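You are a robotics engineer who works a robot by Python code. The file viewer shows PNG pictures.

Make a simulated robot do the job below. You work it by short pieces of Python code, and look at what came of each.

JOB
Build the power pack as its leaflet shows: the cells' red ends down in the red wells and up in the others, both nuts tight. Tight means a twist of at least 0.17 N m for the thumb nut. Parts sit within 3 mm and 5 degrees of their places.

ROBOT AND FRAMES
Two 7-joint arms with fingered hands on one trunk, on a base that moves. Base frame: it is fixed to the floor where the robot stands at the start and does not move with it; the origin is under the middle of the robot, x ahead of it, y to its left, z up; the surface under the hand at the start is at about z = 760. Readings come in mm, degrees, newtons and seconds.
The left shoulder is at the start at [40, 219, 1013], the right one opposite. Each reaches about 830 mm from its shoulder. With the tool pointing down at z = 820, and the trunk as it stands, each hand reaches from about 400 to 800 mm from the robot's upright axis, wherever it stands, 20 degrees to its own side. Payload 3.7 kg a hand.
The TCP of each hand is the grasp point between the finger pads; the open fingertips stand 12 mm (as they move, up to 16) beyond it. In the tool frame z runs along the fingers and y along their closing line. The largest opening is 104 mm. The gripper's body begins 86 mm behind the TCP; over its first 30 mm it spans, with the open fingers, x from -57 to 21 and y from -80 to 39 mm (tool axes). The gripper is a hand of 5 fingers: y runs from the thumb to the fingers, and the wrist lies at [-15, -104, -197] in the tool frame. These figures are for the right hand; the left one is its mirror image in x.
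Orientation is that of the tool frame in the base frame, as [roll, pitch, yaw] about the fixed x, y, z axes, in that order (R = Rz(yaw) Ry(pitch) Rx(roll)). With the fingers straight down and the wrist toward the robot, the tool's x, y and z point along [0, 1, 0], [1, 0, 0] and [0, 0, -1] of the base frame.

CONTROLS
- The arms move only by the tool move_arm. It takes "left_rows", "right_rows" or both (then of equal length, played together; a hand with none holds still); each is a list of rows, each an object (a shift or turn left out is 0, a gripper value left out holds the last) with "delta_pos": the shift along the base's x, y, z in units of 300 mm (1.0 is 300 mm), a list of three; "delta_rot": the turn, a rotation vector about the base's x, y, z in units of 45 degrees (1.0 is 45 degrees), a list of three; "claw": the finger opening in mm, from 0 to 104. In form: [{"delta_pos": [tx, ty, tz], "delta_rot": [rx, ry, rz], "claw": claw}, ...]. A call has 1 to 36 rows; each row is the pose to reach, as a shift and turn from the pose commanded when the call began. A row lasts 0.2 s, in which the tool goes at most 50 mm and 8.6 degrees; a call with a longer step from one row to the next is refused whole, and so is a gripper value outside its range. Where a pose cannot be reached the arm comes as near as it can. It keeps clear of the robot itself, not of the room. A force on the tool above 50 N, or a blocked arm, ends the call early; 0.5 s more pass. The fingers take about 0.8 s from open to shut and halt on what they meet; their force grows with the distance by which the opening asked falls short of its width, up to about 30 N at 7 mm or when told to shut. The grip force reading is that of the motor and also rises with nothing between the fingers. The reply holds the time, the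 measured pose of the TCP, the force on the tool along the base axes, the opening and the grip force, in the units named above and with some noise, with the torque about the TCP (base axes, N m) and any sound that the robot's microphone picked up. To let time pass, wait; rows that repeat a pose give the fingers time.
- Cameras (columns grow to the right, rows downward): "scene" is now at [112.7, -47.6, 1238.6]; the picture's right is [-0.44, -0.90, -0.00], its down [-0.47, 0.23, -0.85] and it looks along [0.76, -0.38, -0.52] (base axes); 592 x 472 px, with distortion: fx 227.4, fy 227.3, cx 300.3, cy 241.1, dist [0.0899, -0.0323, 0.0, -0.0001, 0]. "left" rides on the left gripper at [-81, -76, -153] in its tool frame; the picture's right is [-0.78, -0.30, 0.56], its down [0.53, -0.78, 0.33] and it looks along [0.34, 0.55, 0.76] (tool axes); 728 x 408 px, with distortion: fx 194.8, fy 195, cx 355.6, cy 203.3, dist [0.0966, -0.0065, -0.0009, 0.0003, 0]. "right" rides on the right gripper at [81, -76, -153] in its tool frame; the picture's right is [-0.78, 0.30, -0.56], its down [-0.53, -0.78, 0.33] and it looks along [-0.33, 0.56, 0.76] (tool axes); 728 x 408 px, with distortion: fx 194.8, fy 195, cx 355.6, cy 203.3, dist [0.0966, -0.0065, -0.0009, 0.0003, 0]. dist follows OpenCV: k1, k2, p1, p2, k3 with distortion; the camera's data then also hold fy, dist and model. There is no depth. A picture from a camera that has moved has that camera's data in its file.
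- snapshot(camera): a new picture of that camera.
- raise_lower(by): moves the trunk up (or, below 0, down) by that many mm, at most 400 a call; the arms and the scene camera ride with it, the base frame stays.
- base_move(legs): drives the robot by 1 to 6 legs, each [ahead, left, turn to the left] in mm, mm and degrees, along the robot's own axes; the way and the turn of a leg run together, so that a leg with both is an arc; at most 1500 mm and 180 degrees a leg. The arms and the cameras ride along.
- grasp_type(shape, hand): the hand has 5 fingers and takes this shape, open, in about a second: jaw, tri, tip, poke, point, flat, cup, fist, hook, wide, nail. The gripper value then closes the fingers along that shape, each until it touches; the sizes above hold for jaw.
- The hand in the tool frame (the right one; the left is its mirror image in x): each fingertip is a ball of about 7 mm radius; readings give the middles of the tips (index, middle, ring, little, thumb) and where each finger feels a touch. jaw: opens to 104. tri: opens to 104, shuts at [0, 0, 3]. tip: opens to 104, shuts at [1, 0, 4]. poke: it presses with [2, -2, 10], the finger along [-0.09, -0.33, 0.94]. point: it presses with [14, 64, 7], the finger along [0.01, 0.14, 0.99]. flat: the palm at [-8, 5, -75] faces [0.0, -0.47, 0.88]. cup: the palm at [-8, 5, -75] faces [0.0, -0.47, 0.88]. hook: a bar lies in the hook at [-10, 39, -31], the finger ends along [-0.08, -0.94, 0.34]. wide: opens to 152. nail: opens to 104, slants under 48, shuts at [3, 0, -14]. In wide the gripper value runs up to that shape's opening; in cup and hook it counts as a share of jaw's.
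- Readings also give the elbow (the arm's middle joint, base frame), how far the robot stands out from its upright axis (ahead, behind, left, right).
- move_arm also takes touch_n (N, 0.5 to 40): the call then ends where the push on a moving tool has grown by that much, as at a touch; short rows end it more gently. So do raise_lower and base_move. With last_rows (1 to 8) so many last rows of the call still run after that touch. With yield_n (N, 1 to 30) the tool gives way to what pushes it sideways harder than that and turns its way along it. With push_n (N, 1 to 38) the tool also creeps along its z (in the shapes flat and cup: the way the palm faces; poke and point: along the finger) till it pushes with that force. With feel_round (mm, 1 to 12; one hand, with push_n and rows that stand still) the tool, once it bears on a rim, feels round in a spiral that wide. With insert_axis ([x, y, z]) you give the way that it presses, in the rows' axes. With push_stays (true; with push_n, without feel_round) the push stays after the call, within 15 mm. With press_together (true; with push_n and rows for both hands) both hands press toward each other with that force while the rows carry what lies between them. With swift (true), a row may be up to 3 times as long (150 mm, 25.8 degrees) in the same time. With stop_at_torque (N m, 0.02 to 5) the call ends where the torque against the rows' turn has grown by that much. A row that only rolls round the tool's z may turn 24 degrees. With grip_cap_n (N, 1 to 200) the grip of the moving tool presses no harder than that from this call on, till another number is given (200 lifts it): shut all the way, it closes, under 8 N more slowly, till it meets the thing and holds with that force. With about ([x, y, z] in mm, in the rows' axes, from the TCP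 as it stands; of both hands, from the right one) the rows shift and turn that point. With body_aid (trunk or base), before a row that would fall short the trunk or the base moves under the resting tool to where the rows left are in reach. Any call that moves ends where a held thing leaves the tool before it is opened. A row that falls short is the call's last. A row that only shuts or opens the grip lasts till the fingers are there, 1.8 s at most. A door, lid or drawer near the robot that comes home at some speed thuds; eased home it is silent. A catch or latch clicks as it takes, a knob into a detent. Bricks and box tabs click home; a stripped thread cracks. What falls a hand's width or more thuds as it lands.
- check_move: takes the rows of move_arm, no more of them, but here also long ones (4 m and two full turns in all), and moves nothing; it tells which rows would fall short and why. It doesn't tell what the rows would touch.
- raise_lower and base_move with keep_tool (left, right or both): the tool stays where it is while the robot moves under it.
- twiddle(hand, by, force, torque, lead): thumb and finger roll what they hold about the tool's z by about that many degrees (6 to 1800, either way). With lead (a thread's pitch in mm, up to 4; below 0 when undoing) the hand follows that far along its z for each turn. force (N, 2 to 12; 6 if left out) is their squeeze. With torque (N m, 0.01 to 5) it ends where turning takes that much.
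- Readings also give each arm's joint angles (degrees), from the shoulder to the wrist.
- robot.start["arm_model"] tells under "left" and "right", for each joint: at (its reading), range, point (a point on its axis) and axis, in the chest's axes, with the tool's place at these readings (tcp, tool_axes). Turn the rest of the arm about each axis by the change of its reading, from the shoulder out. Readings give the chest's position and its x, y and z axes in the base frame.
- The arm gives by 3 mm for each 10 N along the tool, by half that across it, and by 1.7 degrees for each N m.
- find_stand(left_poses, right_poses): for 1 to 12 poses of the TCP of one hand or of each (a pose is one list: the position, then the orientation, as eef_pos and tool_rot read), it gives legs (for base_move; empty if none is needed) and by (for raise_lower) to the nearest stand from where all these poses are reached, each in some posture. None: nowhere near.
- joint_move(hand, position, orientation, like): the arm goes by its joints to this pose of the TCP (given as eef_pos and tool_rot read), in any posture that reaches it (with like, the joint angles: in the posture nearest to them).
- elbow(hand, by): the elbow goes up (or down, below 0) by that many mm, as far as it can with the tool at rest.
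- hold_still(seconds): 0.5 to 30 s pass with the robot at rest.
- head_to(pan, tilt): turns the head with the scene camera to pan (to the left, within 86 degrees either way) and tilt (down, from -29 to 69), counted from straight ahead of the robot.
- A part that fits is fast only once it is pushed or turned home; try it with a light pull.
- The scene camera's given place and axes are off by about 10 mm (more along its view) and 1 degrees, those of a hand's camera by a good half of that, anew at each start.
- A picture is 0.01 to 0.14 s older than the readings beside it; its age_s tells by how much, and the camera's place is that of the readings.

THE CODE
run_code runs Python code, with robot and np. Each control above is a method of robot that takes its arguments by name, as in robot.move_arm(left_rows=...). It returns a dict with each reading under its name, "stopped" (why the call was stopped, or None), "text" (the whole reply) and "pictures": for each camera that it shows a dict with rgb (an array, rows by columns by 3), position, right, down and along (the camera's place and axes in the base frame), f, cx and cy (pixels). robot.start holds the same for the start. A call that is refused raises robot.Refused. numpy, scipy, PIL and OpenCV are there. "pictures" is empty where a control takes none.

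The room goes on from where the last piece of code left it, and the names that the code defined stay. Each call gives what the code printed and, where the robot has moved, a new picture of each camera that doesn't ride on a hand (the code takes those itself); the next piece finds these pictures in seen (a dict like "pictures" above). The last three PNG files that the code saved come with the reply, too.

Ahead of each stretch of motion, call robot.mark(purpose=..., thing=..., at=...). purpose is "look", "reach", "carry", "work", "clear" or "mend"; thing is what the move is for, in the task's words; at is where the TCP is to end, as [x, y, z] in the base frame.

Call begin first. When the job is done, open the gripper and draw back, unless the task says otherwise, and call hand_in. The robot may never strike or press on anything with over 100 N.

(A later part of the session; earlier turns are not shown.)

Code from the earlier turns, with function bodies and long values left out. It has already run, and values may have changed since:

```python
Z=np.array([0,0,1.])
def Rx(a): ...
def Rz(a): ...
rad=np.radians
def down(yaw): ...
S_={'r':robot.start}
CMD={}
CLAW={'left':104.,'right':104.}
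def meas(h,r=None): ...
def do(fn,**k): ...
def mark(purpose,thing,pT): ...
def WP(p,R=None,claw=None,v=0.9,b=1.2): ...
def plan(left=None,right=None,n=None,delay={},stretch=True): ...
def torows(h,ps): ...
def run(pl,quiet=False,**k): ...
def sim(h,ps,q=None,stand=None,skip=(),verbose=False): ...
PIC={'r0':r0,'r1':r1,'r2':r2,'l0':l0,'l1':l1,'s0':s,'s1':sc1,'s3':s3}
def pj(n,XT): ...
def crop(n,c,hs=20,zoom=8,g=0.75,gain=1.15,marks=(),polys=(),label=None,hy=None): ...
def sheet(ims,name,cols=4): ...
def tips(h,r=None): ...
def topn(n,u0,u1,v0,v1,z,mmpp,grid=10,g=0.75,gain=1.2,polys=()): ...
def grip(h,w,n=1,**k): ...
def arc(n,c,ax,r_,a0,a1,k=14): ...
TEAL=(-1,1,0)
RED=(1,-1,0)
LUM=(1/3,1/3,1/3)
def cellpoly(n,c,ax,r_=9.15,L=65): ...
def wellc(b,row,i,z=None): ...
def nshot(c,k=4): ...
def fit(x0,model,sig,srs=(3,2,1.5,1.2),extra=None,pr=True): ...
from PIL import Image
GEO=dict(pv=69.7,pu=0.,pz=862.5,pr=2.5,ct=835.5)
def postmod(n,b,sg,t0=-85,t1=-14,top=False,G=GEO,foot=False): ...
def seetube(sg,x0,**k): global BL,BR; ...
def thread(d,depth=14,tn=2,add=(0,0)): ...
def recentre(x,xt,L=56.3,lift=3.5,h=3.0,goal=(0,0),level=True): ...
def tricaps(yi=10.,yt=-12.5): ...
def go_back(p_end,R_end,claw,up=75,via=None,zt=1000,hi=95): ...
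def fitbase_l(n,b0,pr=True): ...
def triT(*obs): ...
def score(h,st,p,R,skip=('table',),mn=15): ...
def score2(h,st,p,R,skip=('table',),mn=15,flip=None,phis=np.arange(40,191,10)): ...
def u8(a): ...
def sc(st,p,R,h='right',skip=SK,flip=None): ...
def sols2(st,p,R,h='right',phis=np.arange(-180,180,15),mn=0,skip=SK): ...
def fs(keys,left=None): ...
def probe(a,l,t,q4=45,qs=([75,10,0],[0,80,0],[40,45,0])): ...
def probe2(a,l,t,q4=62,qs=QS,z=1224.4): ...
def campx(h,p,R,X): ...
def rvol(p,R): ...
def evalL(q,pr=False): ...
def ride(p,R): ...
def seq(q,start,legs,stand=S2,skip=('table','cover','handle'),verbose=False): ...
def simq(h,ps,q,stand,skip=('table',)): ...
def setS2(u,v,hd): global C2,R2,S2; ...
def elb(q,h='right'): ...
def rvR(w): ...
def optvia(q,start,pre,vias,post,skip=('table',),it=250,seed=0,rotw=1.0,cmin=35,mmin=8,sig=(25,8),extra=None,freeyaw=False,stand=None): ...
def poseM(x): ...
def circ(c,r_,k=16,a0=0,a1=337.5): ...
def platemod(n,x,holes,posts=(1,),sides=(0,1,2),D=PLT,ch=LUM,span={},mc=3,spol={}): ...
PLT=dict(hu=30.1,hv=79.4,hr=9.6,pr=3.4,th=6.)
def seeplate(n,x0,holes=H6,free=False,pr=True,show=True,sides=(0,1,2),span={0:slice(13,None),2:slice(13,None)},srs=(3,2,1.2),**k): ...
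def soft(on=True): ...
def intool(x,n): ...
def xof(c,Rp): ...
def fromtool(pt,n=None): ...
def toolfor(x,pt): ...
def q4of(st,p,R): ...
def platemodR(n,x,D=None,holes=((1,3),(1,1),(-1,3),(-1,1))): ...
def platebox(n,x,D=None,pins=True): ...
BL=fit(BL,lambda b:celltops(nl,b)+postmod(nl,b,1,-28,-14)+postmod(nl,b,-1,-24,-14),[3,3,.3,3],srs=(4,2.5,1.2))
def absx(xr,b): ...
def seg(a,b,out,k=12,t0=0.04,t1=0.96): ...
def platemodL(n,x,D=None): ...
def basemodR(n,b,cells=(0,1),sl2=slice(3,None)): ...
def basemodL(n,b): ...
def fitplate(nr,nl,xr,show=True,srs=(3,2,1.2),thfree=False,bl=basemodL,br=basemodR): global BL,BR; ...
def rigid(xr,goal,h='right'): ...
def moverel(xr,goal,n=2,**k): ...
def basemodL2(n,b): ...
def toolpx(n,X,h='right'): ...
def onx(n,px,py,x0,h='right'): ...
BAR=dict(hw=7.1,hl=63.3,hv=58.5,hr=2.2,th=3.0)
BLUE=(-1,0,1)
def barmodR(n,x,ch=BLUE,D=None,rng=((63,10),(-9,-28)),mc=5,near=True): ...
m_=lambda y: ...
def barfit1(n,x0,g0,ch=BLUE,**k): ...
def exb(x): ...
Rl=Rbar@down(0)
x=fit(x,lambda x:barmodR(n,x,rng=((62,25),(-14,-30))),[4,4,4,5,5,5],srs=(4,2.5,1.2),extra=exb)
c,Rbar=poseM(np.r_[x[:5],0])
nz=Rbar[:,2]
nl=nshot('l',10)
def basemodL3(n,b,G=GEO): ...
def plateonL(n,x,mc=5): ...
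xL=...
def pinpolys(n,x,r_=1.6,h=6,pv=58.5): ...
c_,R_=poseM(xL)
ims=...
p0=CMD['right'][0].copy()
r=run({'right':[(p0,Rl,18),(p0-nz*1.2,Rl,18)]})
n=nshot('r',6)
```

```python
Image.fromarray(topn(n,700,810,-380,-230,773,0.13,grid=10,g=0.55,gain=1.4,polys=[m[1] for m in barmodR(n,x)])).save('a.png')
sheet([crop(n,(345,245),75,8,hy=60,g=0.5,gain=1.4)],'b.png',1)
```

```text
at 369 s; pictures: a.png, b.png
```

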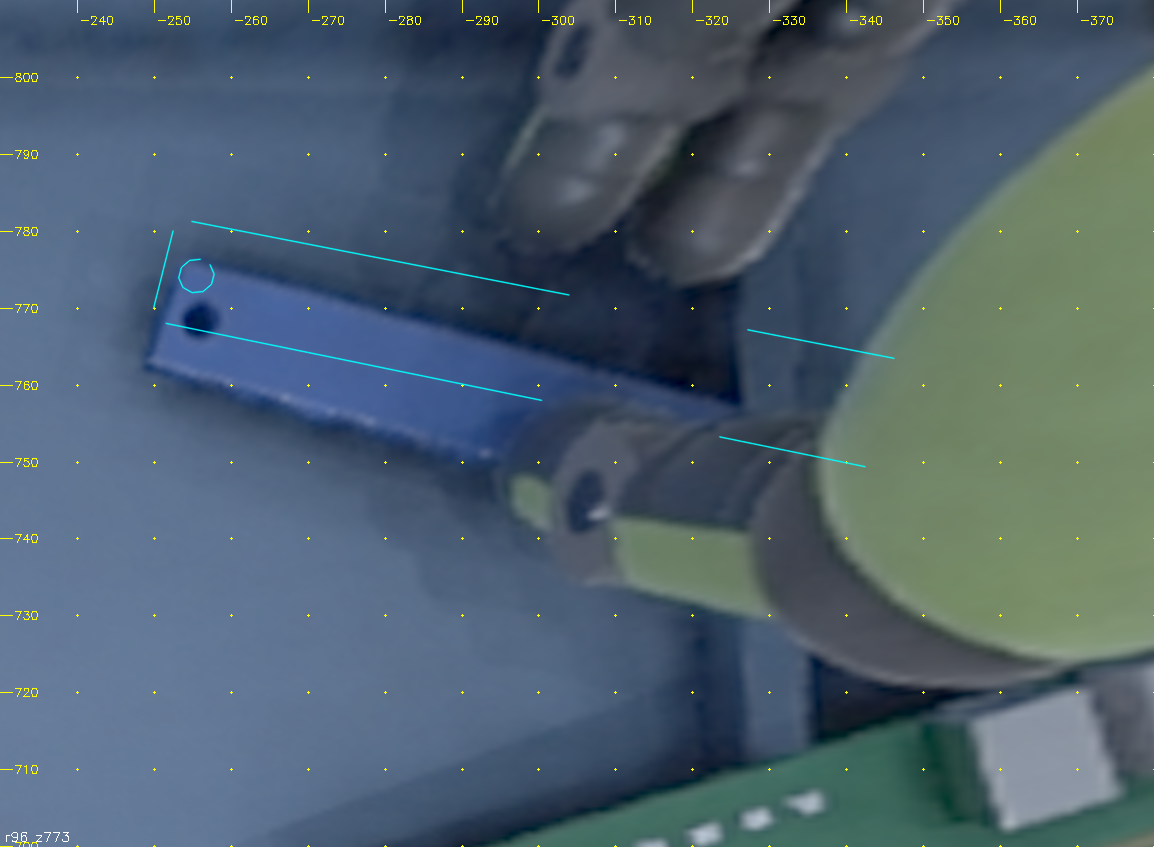

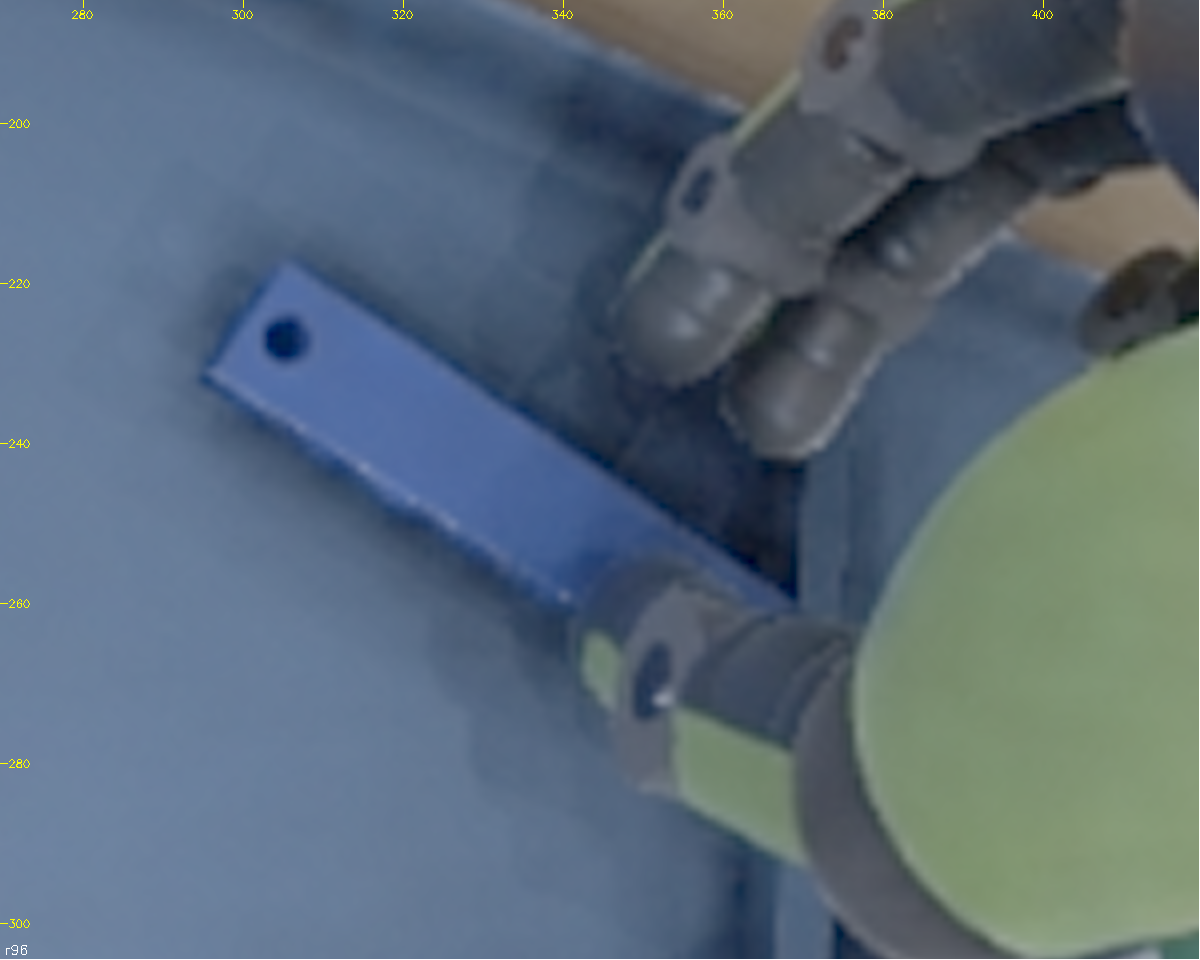

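```python
def barmod2(n,x,far=((62,5),),near=((62,25),),ch=BLUE,mc=5):
    c,R=poseM(x);T=lambda X:c+X@R.T;o=[];hw=BAR['hw']
    def add(s,ch_,pol,mc_): o.append((n,T(s[0]),T(s[1]),ch_,pol,mc_))
    for a,b in far: add(seg([hw,a,0],[hw,b,0],[1,0,0],14),ch,1,mc)
    for a,b in near: add(seg([-hw,a,0],[-hw,b,0],[-1,0,0],14),LUM,1,mc)
    add(seg([hw,BAR['hl'],0],[-hw,BAR['hl'],0],[0,1,0],7,.12,.88),LUM,1,mc)
    add(circ([0,BAR['hv'],0],BAR['hr'],10,0,324),LUM,-1,mc)
    return o
x=fit([753,-313,774,-17.5,-5.9,0],lambda x:barmod2(n,x,far=((62,-8),)),[4,4,4,5,5,5],srs=(4,2.5,1.2),extra=exb);c,Rbar=poseM(np.r_[x[:5],0])
Rl=Rbar@down(0);pm,_=meas('right');p0=CMD['right'][0].copy();g=c+Rbar@[1.0,10,5.8]
mark('mend','blue bar',g)
r=run({'right':[(p0+[0,0,6.5],CMD['right'][1],None),(g+[0,0,8.5],Rl,21),(g+[0,0,5],Rl,21)]});print(((tips('right')-c)@Rbar).round(1),r.get('right_touch'))
n=nshot('r',6)
x=fit(x,lambda x:barmod2(n,x,far=((62,27),(-14,-30)),near=((62,22),)),[4,4,4,5,5,5],srs=(4,2.5,1.2),extra=exb);c,Rbar=poseM(np.r_[x[:5],0]);print(((tips('right')-c)@Rbar).round(1))
Image.fromarray(topn(n,700,810,-380,-230,773,0.15,grid=10,g=0.55,gain=1.4,polys=[m[1] for m in barmodR(n,x)])).save('a.png')
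```

```text
fit [752.22, -313.41, 774.39, -17.32, -6.01, -2.2] sd [0.4, 0.33, 0.83, 0.38, 0.49, 1.25] n 45/45 med 0.19
t 370.0 chest [ 139.9   97.5 1220.2] hd 39.8 ["right joints allow a turn about the tool's z of: [130.0, -90.0]"]
  right [ 754.8 -303.7  782.6] err [-1.5 -0.1 -1.5] [0.3 0.4 0.1] F [-0.6 -0.1 -0.2] w 22.0 g 0.0 | q [51, 97, -110, 85, 24, -25, 108] phi 143 clr 74 table15
[[ 17.7  18.4   5.5]
 [ 17.7   2.    5.4]
 [ -6.4 -16.   64.4]
 [ -7.5 -26.9  70.7]
 [-19.8   9.1   6.3]] None
fit [752.06, -312.84, 774.0, -17.79, -5.94, -1.17] sd [0.37, 0.33, 0.83, 0.33, 0.49, 1.12] n 54/59 med 0.06
[[ 17.9  18.    5.8]
 [ 18.    1.6   5.8]
 [ -6.  -16.5  64.8]
 [ -7.  -27.4  71.1]
 [-19.5   8.4   6.6]]
at 370 s; pictures: scene, a.png
```

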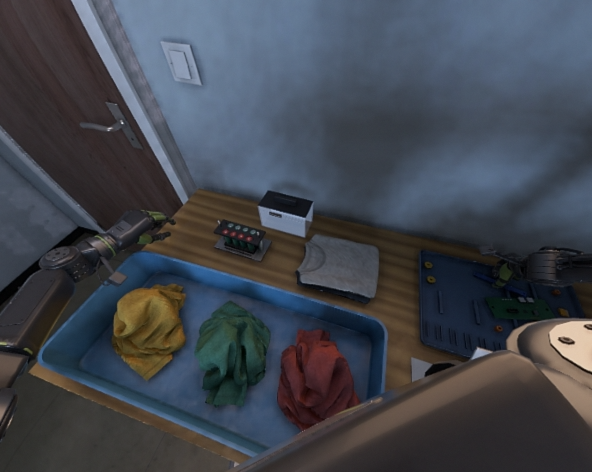

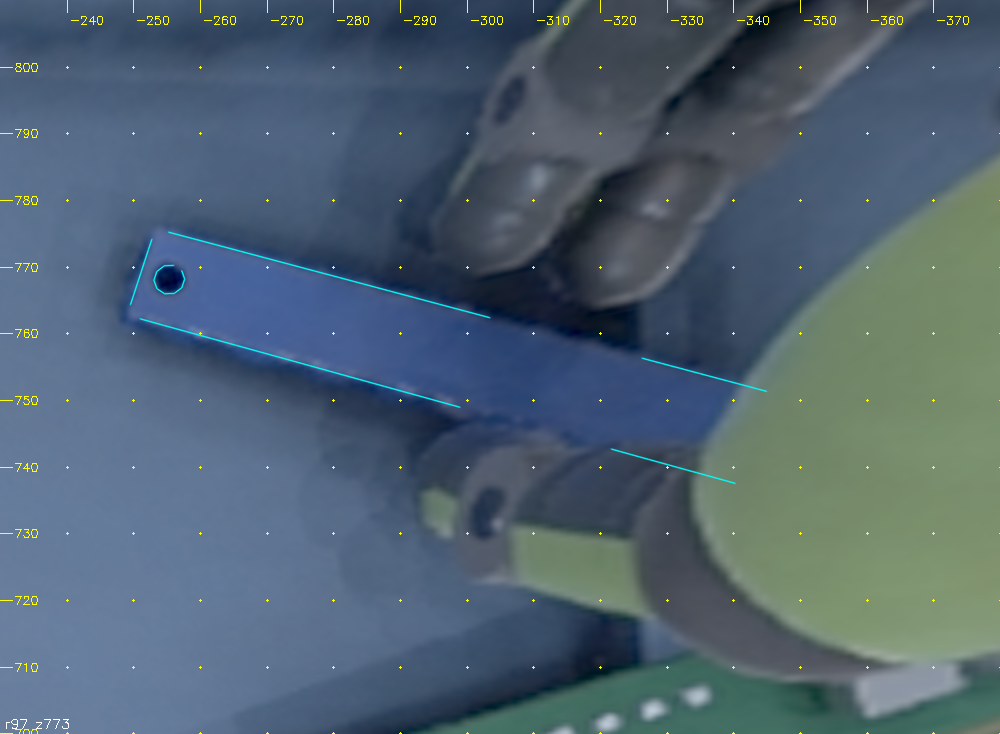

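```python
p0=CMD['right'][0].copy()
r=run({'right':[(p0+Rbar@[1.2,0,-3.7],Rl,None)]});t=((tips('right')-c)@Rbar);print(t.round(1))
if 1.0<t[:2,2].mean()<2.9:
    r=grip('right',0,grip_cap_n=7);print(((tips('right')-c)@Rbar).round(1),r['right_fingertips'])
```

```text
t 370.6 chest [ 139.8   97.4 1220.3] hd 39.8 ["right joints allow a turn about the tool's z of: [120.0, -90.0]"]
  right [ 755.5 -304.2  780.3] err [-1.9  0.2 -0.1] [0.2 0.5 0.3] F [0.  0.1 0.3] w 21.6 g 0.1 | q [51, 96, -110, 84, 23, -24, 109] phi 144 clr 70 table15
[[ 18.6  18.    3.5]
 [ 18.8   1.6   3.5]
 [ -5.2 -16.4  62.5]
 [ -6.2 -27.3  68.8]
 [-17.7   8.2   4.3]]
at 371 s; pictures: scene
```

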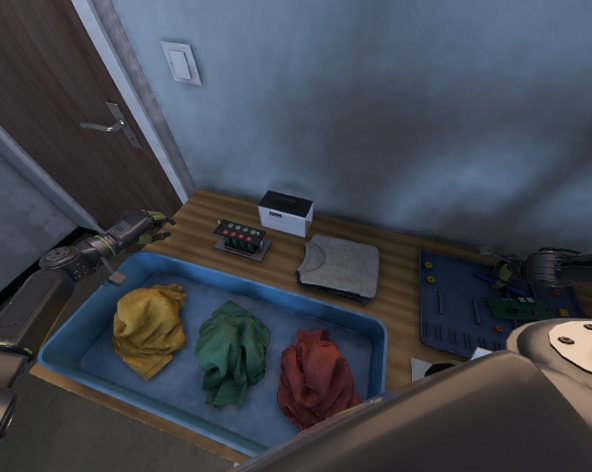

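```python
n=nshot('r',2);rd=PIC[n]['read'];t=(tips('right',rd)-c)@Rbar;print(t.round(1))
p0=CMD['right'][0].copy();dz=2.0-t[:2,2].mean()
r=run({'right':[(p0+Rbar@[0.3,0,dz],Rl,None),(p0+Rbar@[0.3,0,dz],Rl,0)]},grip_cap_n=7);print(((tips('right')-c)@Rbar).round(1),r['right_fingertips'])
```

```text
[[ 18.6  18.    3.5]
 [ 18.8   1.6   3.5]
 [ -5.2 -16.4  62.5]
 [ -6.2 -27.3  68.8]
 [-17.7   8.2   4.3]]
t 371.7 chest [ 139.5   97.6 1220.3] hd 39.8 ['right_touch: [[9.3, 6.8, 4.7], [-8.3, 7.2, 3.6], -, -, [-0.7, -6.8, 5.2]]', "right joints allow a turn about the tool's z of: [120.0, -90.0]"]
  right [ 755.5 -304.   777.9] err [-2.1  0.6 -1. ] [0.1 0.4 0.3] F [ 0.  -0.3  1.4] w 9.1 g 7.1 | q [51, 96, -111, 84, 23, -24, 110] phi 144 clr 69 table15
[[ 13.6  17.8   1. ]
 [ 12.4   1.5   0.9]
 [ -5.9 -16.7  61.4]
 [ -6.3 -27.   66.4]
 [-11.8   9.2   1.6]] [[8.7, 13.1, 3.8], [-7.6, 11.7, 3.9], [-25.6, -7.2, -56.5], [-35.9, -7.7, -61.5], [0.4, -12.4, 3.3]]
at 372 s; pictures: scene
```

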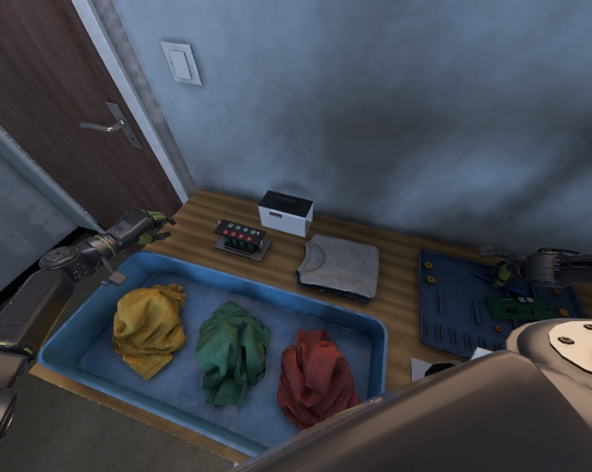

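```python
n=nshot('r',6)
x=fit(x,lambda x:barmod2(n,x,far=((62,27),(-12,-24)),near=((62,22),)),[4,4,4,5,5,5],srs=(3,2,1.2),extra=exb)
PT=intool(np.r_[x[:5],0],n);print(PT[0])
pe,Re=toolfor(absx([14.9+2,0,854,0,0,0],[636.3,482,-0.9,0]),PT);print(pe)
p0,R0_=CMD['right']
w=[WP(p0+[0,0,14],v=0.3,b=0.15),WP(p0+[2,12,55],v=0.6),WP((750,-130,875),down(-15)),WP((675,200,925),down(-5)),WP(pe+[2,-14,46],Re,v=0.7,b=0.6),WP(pe+[0,0,22],Re,v=0.4,b=0.2),WP(pe,Re,v=0.3)]
ps=plan(right=w)['right'];sim('right',ps,skip=('table','pack'))
ck=robot.check_move(right_rows=torows('right',ps))['text'];print(ck[:60])
if 'every row is in reach' in ck:
    mark('carry','blue bar',pe-[2,0,12])
    r=run({'right':ps});print(r.get('right_touch'))
    nr=nshot('r',6);nl=nshot('l',6);print(nr,nl)
    x0=fromtool(PT)
    def barbox(n,x):
        c,R=poseM(x);T=lambda X:c+np.array(X,float)@R.T;hu,hv,th=BAR['hw'],BAR['hl'],BAR['th']
        return [pj(n,X) for X in [T([[hu,hv,0],[-hu,hv,0],[-hu,-hv,0],[hu,-hv,0],[hu,hv,0]]),T([[hu,hv,-th],[-hu,hv,-th],[-hu,-hv,-th]])]+[T(circ([0,s*BAR['hv'],0],BAR['hr'],12,0,360)[0]) for s in (1,-1)]]
    sheet([crop(nr,pj(nr,[640,515,840])[0],70,9,hy=55,g=0.55,polys=barbox(nr,x0))],'a.png',1)
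    sheet([crop(nl,pj(nl,[640,470,845])[0],75,9,hy=62,g=0.55,polys=barbox(nl,x0))],'b.png',1)
```

```text
fit [751.97, -313.76, 774.08, -18.22, -5.93, -1.23] sd [0.39, 0.33, 0.83, 0.35, 0.49, 1.11] n 54/59 med 0.07
[-9.9 -0.5  4.9]
[653.7 491.6 858.9]
 sim right 25 rows: clr 47 shelf5 @2 lim 8@24 err 0.1 dq 13 end [71, -9, -86, 32, 36, -76, 90] phi 78
every row is in reach
right fingertips at the last pose, as 
STOPPED: stopped in row 3 (right hand): the held thing left the tool; the commanded pose is now the measured one
t 372.7 chest [ 140.5   97.2 1220.2] hd 39.8 ["right joints allow a turn about the tool's z of: [130.0, -100.0]", 'stopped in row 3 (right hand): the held thing left the tool; the commanded pose is now the measured one']
  right [ 757.9 -299.3  800.7] err [0. 0. 0.] [0. 0. 0.] F [-0.1  0.3 -0.2] w 0.1 g 0.0 | q [50, 99, -106, 88, 29, -26, 102] phi 140 clr 65 shelf5
None
r100 l122
at 373 s; pictures: scene, a.png, b.png
```

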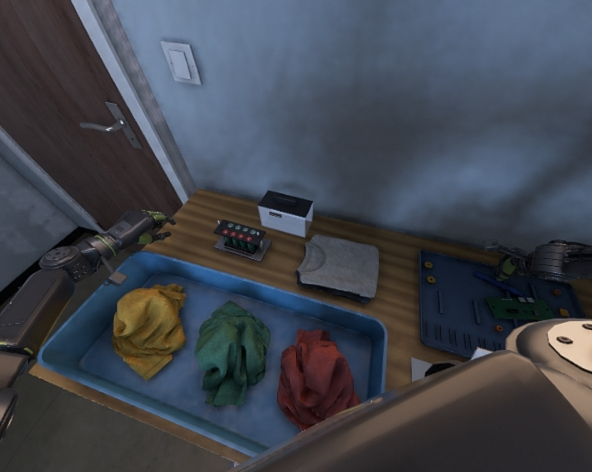

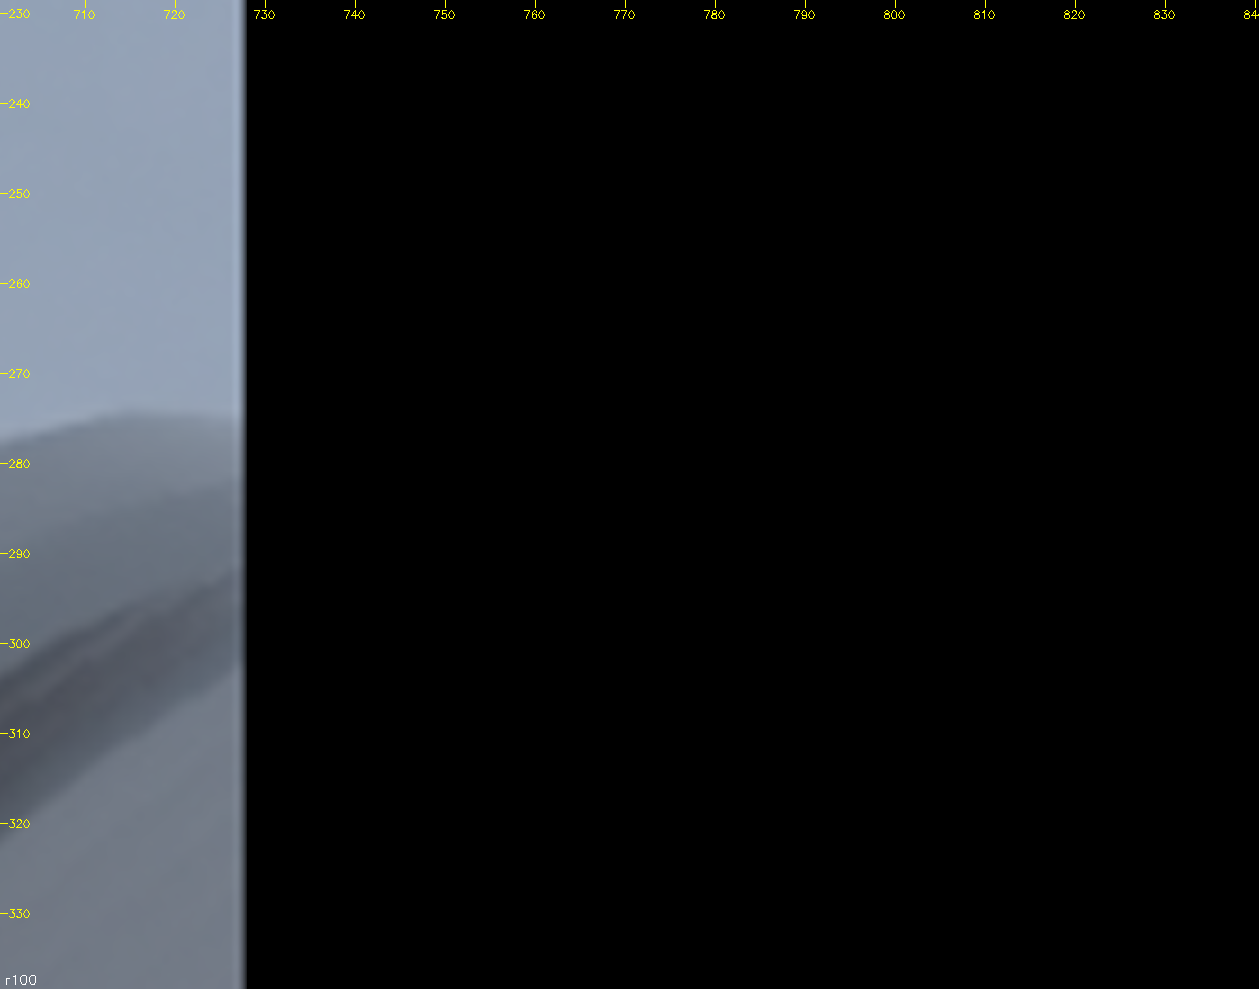

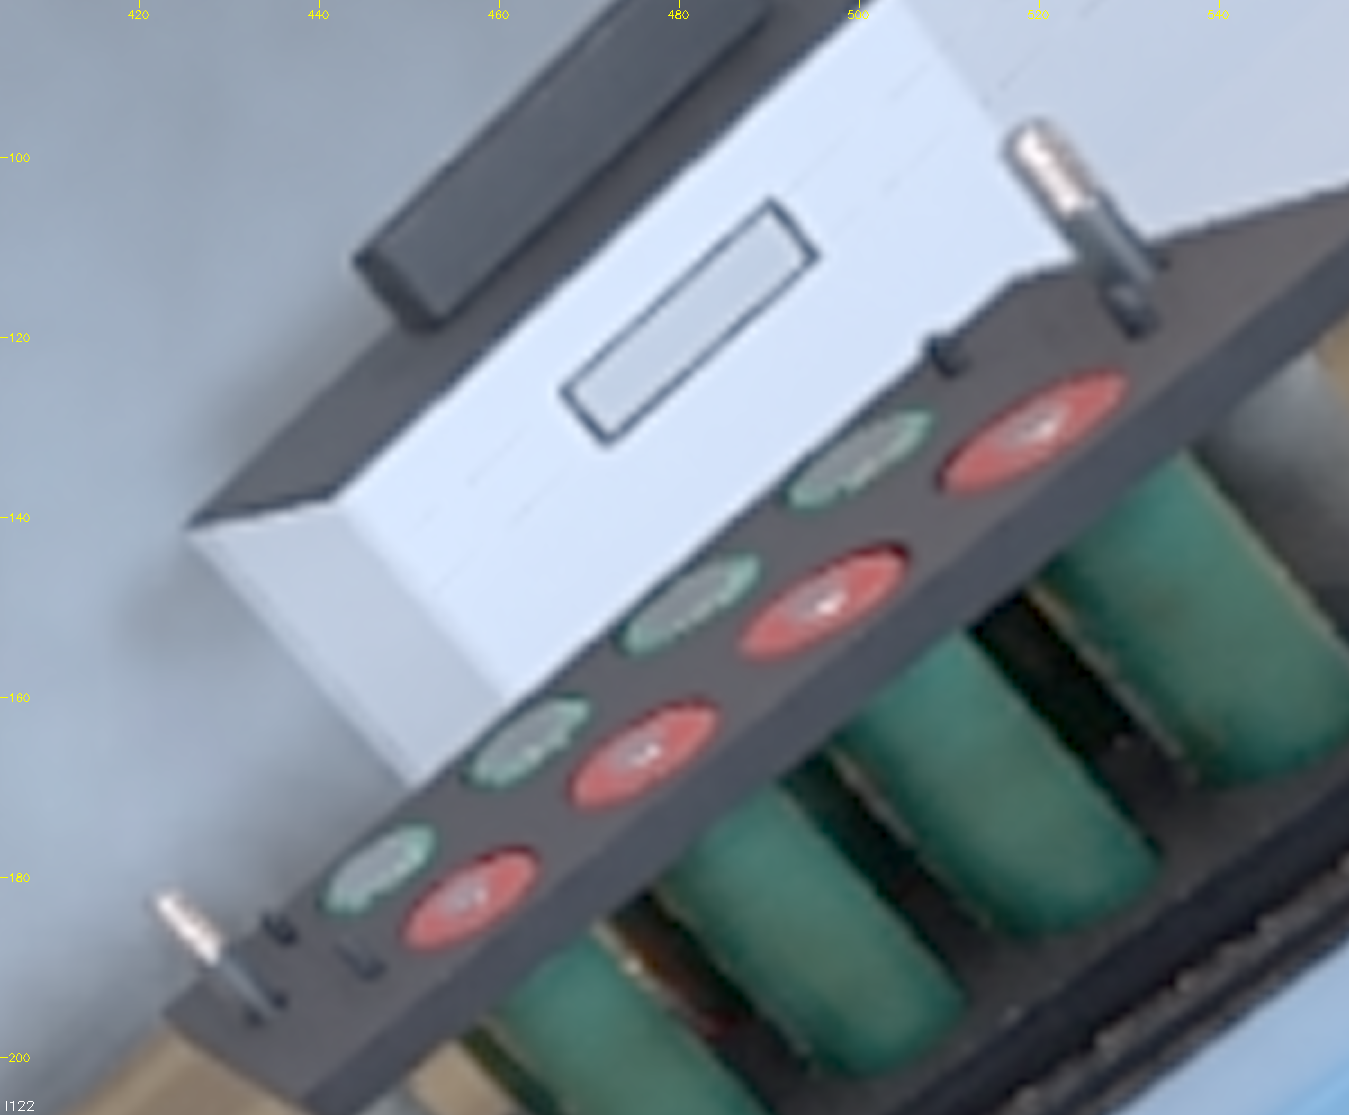

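```python
n=nr
Image.fromarray(topn(n,690,810,-400,-230,773,0.15,grid=10,g=0.55,gain=1.4,polys=[m[1] for m in barmodR(n,x)])).save('a.png')
sheet([crop(n,(335,255),80,7,hy=60,g=0.5,gain=1.4),crop('r99',(345,245),80,7,hy=60,g=0.5,gain=1.4)],'b.png',1)
print(S_['r']['right_fingertips'])
```

```text
[[9.7, 7.5, 4.1], [-9.1, 4.7, 4.1], [-24.8, -6.8, -54.8], [-36.1, -8.5, -62.1], [-0.3, -7.2, 3.2]]
at 373 s; pictures: a.png, b.png
```

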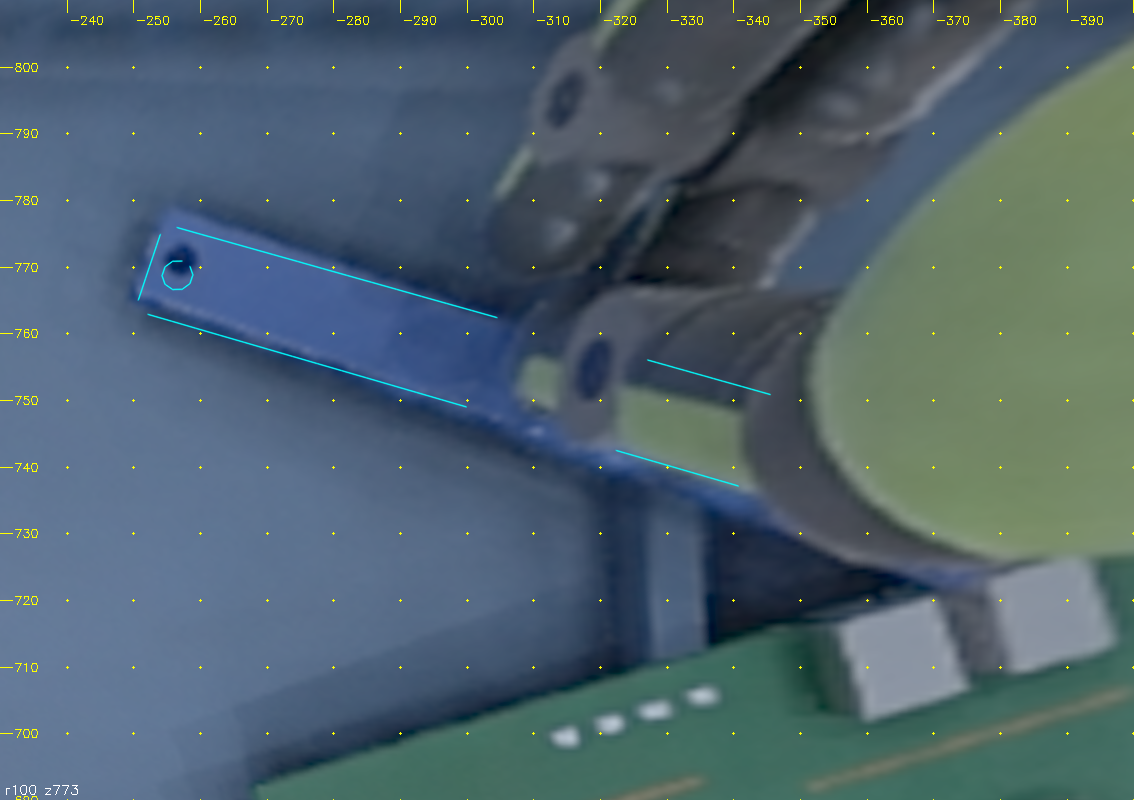

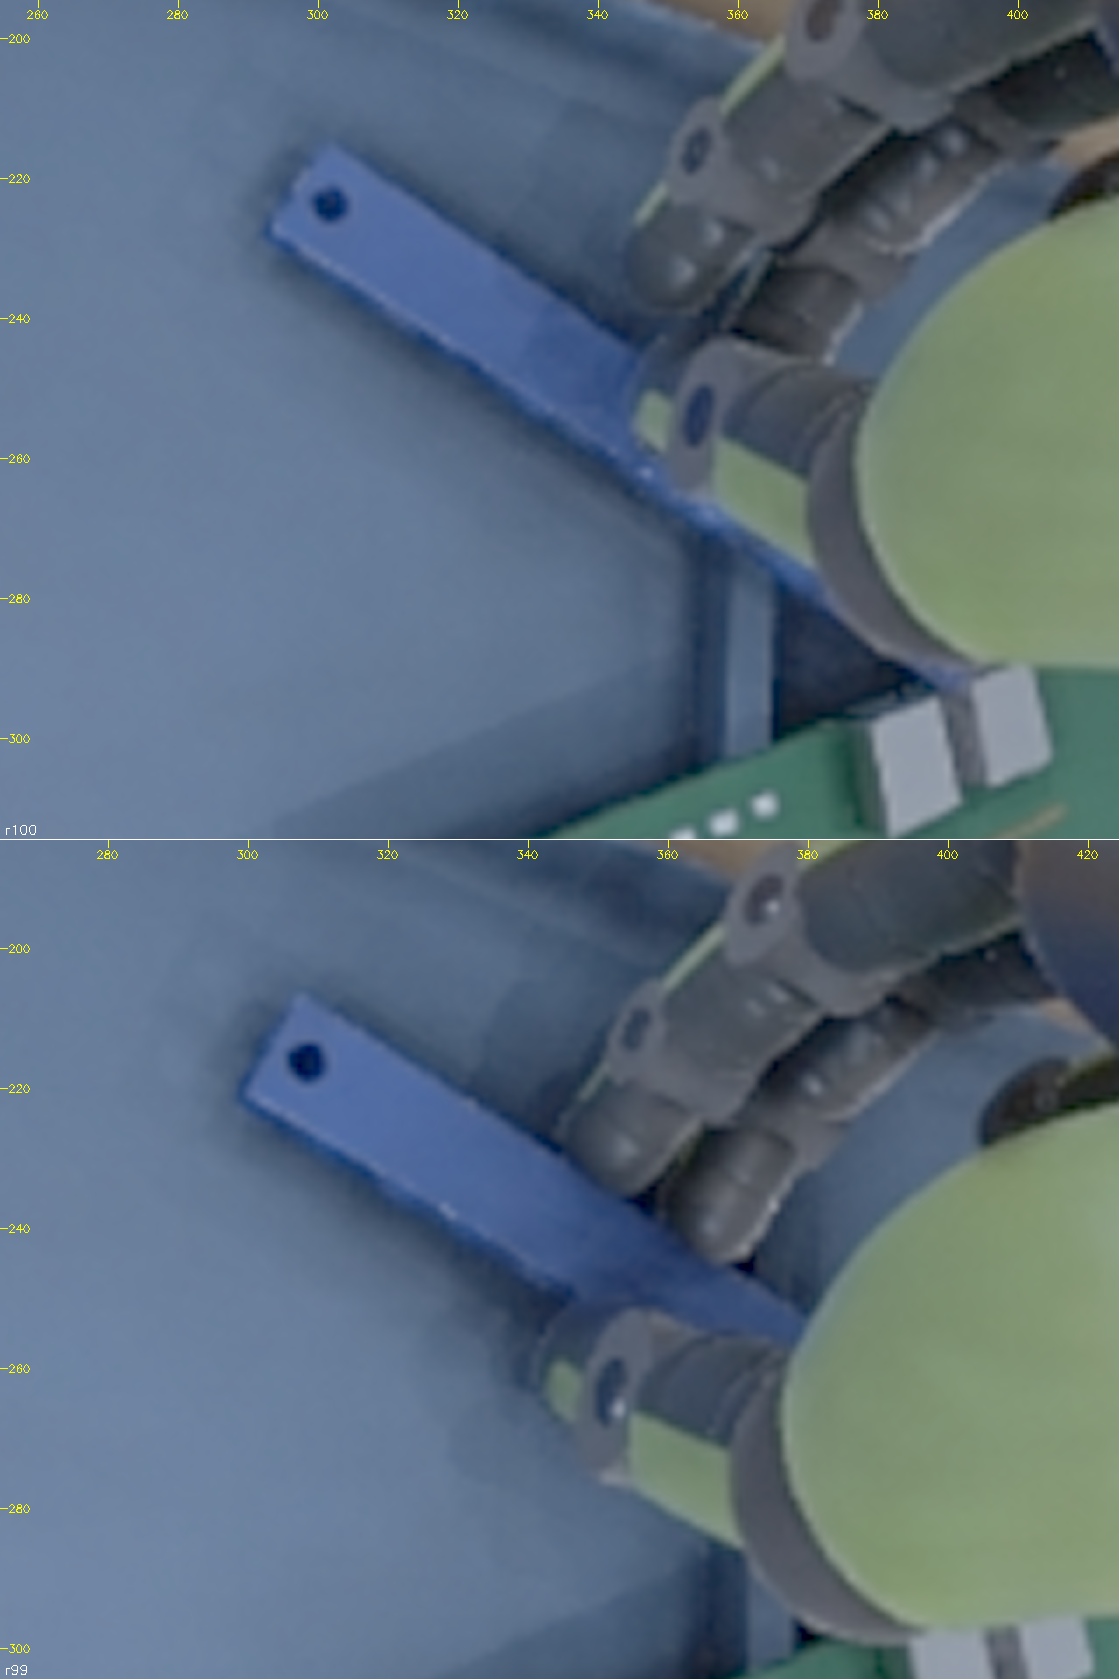

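```python
x=fit([751,-313,774,-21,-5.9,0],lambda x:barmod2(n,x,far=((62,18),),near=((62,-25),)),[4,4,4,5,5,5],srs=(4,2.5,1.2),extra=exb);c,Rbar=poseM(np.r_[x[:5],0])
mark('mend','blue bar',c+Rbar@[1.5,14,-9])
r=do('grasp_type',shape='nail',hand='right');CLAW['right']=104.
Rl=Rbar@down(0);g=c+Rbar@[2.0,14,-9.0]
r=run(plan(right=[WP(g+[0,0,26],Rl,45,v=0.3),WP(g+[0,0,9],Rl,24,v=0.2)],n=7));print(((tips('right')-c)@Rbar).round(1),r['right_fingertips'])
n=nshot('r',6)
x=fit(x,lambda x:barmod2(n,x,far=((62,30),(5,-20)),near=((62,30),)),[4,4,4,5,5,5],srs=(4,2.5,1.2),extra=exb);c,Rbar=poseM(np.r_[x[:5],0]);print(((tips('right')-c)@Rbar).round(1))
Image.fromarray(topn(n,700,810,-380,-230,773,0.15,grid=10,g=0.55,gain=1.4,polys=[m[1] for m in barmodR(n,x)])).save('a.png')
```

```text
fit [750.84, -312.9, 774.06, -21.91, -5.95, -1.07] sd [0.37, 0.34, 0.84, 0.43, 0.49, 1.23] n 42/45 med 0.09
t 375.5 chest [ 139.8   97.5 1220.3] hd 39.8 ["right joints allow a turn about the tool's z of: [120.0, -30.0]"]
  right [ 756.3 -301.7  773.9] err [-1.3 -0.1  1.2] [-0.  -0.2  0.1] F [-0.3  0.1  0.4] w 29.8 g 0.7 | q [50, 95, -109, 84, 25, -28, 113] phi 144 clr 66 table15
[[ 20.7  14.   14.7]
 [ -3.3   3.1  47.8]
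 [ -6.1 -12.5  55.9]
 [ -8.8 -23.6  63.5]
 [-22.5  13.4  16.1]] [[1.6, 19.9, -13.5], [-9.2, -4.0, -46.7], [-24.8, -6.8, -54.8], [-35.9, -9.5, -62.4], [1.1, -23.3, -15.1]]
fit [751.7, -313.5, 774.27, -21.26, -5.97, -1.84] sd [0.36, 0.36, 0.83, 0.33, 0.49, 1.11] n 59/59 med 0.1
[[ 19.9  14.   14.5]
 [ -4.2   3.4  47.6]
 [ -7.2 -12.2  55.7]
 [-10.  -23.2  63.3]
 [-23.3  13.9  16. ]]
at 376 s; pictures: scene, a.png
```

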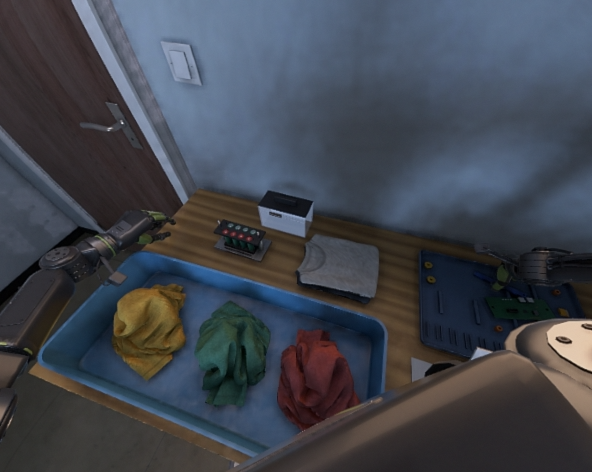

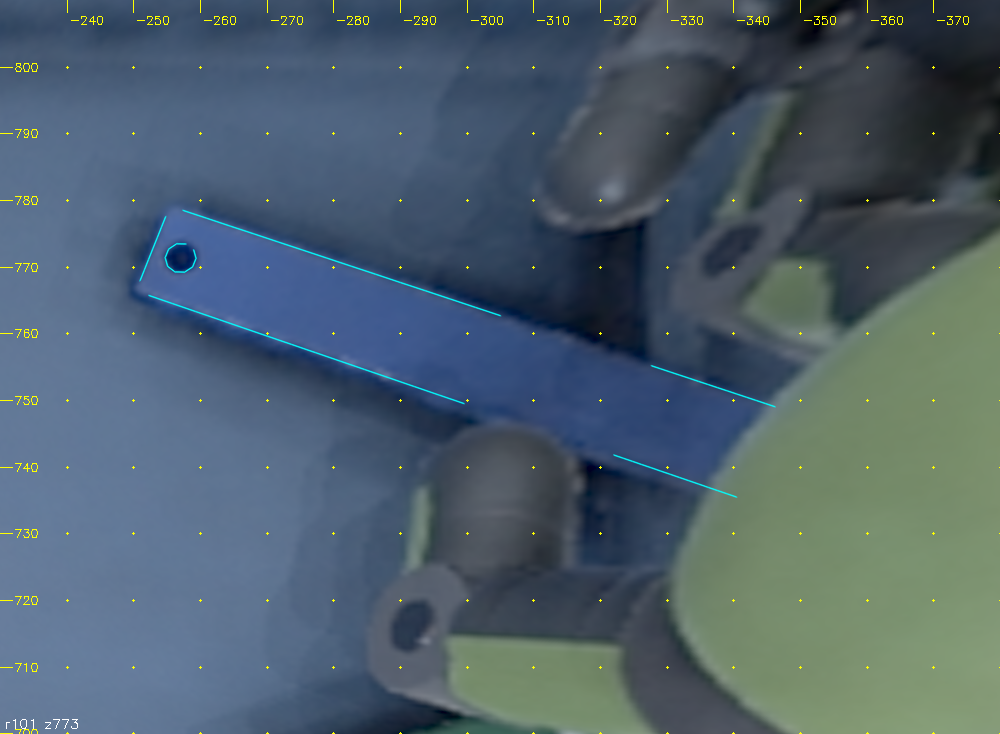

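```python
p0=CMD['right'][0].copy()
r=run({'right':[(p0+Rbar@[2.0,0,-5],Rl,None),(p0+Rbar@[2.5,0,-10],Rl,None),(p0+Rbar@[2.5,0,-11.5],Rl,None)]},touch_n=3);t=((tips('right')-c)@Rbar);print(t.round(1))
if 1.0<t[0,2]<4.3:
    r=grip('right',0,grip_cap_n=6);print(((tips('right')-c)@Rbar).round(1),r['right_fingertips'])
```

```text
t 376.6 chest [ 139.8   97.5 1220.3] hd 39.8 ["right joints allow a turn about the tool's z of: [110.0, -20.0]"]
  right [ 758.9 -304.1  763.6] err [-0.6 -0.5  2.4] [-0.1 -0.3  0.1] F [-0.3  0.6  0. ] w 23.4 g 0.1 | q [49, 92, -110, 82, 23, -27, 116] phi 146 clr 54 table15
[[ 22.5  15.3   4.3]
 [ -1.    3.1  37.2]
 [ -4.  -12.4  45.3]
 [ -5.6 -23.8  51.1]
 [-16.3  15.3   5.2]]
t 377.9 chest [ 139.8   97.5 1220.3] hd 39.8 ['left_mean force: [0.16, 0.07, -0.06]', 'right_mean force: [-0.42, 0.09, 0.32]', 'right_touch: [[1.7, 5.9, -9.3], -, -, -, [-0.7, -8.2, -8.3]]', "right joints allow a turn about the tool's z of: [110.0, -20.0]"]
  right [ 758.9 -304.1  763.7] err [-0.6 -0.5  2.5] [-0.1 -0.3  0.1] F [-0.4  0.1  1.7] w 9.1 g 5.7 | q [49, 92, -110, 82, 23, -27, 116] phi 146 clr 54 table15
[[ 14.4  15.5   3.7]
 [ -1.4   2.9  41.2]
 [ -4.1 -12.8  49.5]
 [ -5.9 -23.1  56.3]
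 [-11.   16.    5.9]] [[3.3, 11.1, -13.0], [-9.4, -4.4, -50.6], [-25.2, -6.9, -58.9], [-35.5, -8.6, -65.7], [3.5, -14.2, -15.3]]
at 378 s; pictures: scene
```

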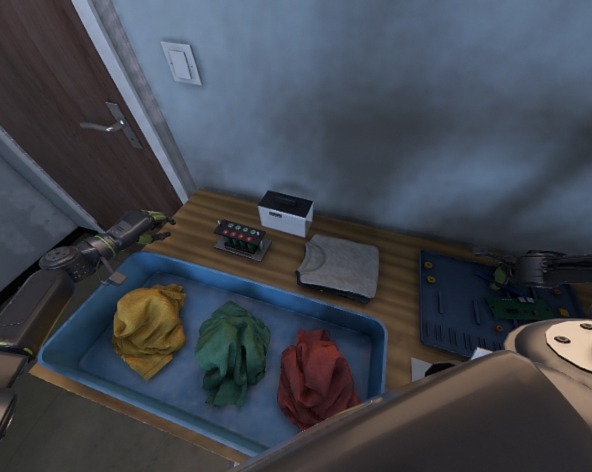

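```python
p0=CMD['right'][0].copy()
r=run({'right':[(p0+[z*0.2,0,z],Rl,None) for z in (4,11,20)]});print(r['right_fingertips'],r.get('right_touch'))
n=nshot('r',6);p,R=meas('right');g0=p+R@[0,-1.5,-8.7]
def barfit2(n,x0,g0,off,**k):
    def ex(x):
        c,Rq=poseM(x);d=Rq.T@(g0-c);return [d[0]/1.5,(d[1]-off)/3,d[2]/1.0,x[5]/6]
    return fit(x0,lambda x:barmod2(n,x,**k),[4,4,4,8,12,6],srs=(6,3,1.5,1.2),extra=ex)
for roll0 in (-15,-6,3,10):
    Rq=Rz(rad(-21.3))@Rx(rad(roll0));x1=barfit2(n,list(g0-Rq@[0,12,0])+[-21.3,roll0,0],g0,12,far=((62,28),(0,-15)),near=((62,28),))
sheet([crop(n,(345,235),70,8,hy=60,g=0.5,gain=1.4)],'a.png',1)
```

```text
t 379.0 chest [ 139.6   97.4 1220.3] hd 39.8 ['right_touch: [[0.3, 4.0, -7.5], -, -, -, [-1.4, -8.9, -7.7]]', "right joints allow a turn about the tool's z of: [110.0, -90.0]"]
  right [ 762.6 -305.3  783.6] err [-0.9 -1.7  2.4] [-0.  -0.2  0.1] F [ 0.3  0.5 -0.2] w 8.0 g 5.9 | q [49, 96, -108, 84, 28, -28, 109] phi 142 clr 74 table15
[[3.3, 11.1, -13.0], [-9.3, -3.6, -59.1], [-25.9, -5.8, -65.1], [-37.2, -5.6, -69.4], [3.5, -14.2, -15.3]] [[0.3, 4.0, -7.5], None, None, None, [-1.4, -8.9, -7.7]]
fit [755.51, -313.42, 793.12, -23.98, -4.39, -4.62] sd [0.85, 0.65, 1.24, 1.78, 4.02, 2.76] n 44/59 med 0.12
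fit [755.83, -313.3, 792.72, -23.33, -3.0, -3.94] sd [0.87, 0.73, 1.22, 1.83, 3.92, 2.66] n 44/59 med 0.11
fit [756.3, -312.91, 792.22, -22.31, -0.89, -2.93] sd [0.9, 0.88, 1.17, 1.9, 3.79, 2.53] n 43/59 med 0.13
fit [757.29, -315.71, 789.99, -15.49, 9.58, 0.39] sd [1.14, 1.71, 1.14, 2.25, 3.36, 2.14] n 30/59 med 0.09
at 379 s; pictures: scene, a.png
```

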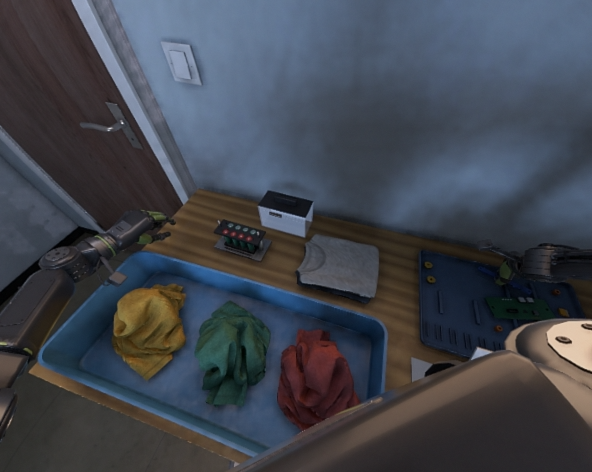

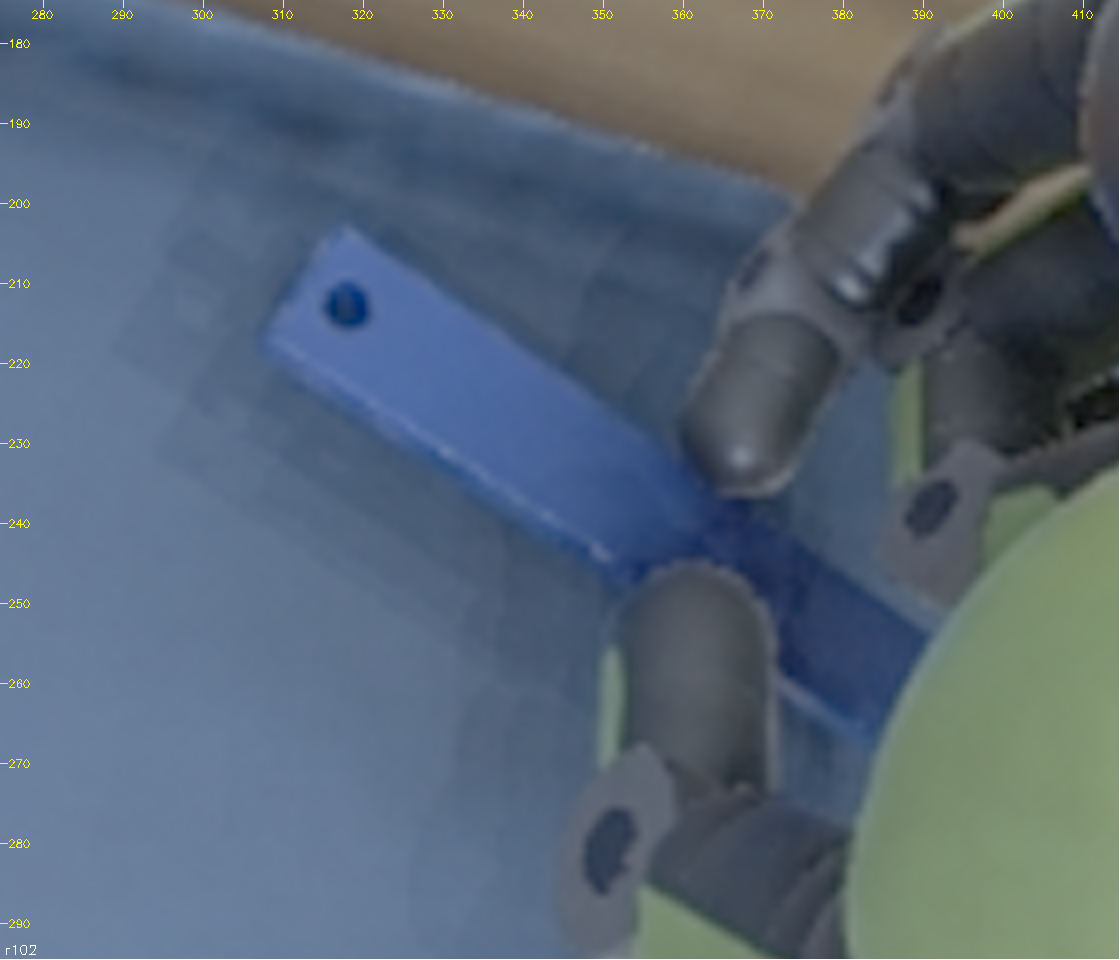

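```python
mark('carry','blue bar',(651,494,828))
p0=CMD['right'][0].copy();n0=n
r=run(plan(right=[WP(p0+[0,25,32],Rl,v=0.35)]));print(r.get('right_touch'))
n=nshot('r',6)
sheet([crop(n0,(345,235),55,8,hy=45,g=0.5,gain=1.4,marks=[(318,212.7)]),crop(n,(345,235),55,8,hy=45,g=0.5,gain=1.4,marks=[(318,212.7)])],'a.png',2)
```

```text
t 380.0 chest [ 139.6   97.7 1220.3] hd 39.8 ['right_touch: [[-0.1, 4.9, -7.8], -, -, -, [-1.2, -9.4, -7.4]]', "right joints allow a turn about the tool's z of: [130.0, -30.0]"]
  right [ 762.7 -278.8  816. ] err [-0.8 -0.2  2.8] [-0.1 -0.3  0.1] F [0.2 0.3 0. ] w 7.9 g 5.1 | q [51, 99, -102, 92, 33, -35, 101] phi 135 clr 65 shelf5
[[-0.1, 4.9, -7.8], None, None, None, [-1.2, -9.4, -7.4]]
at 380 s; pictures: scene, a.png
```

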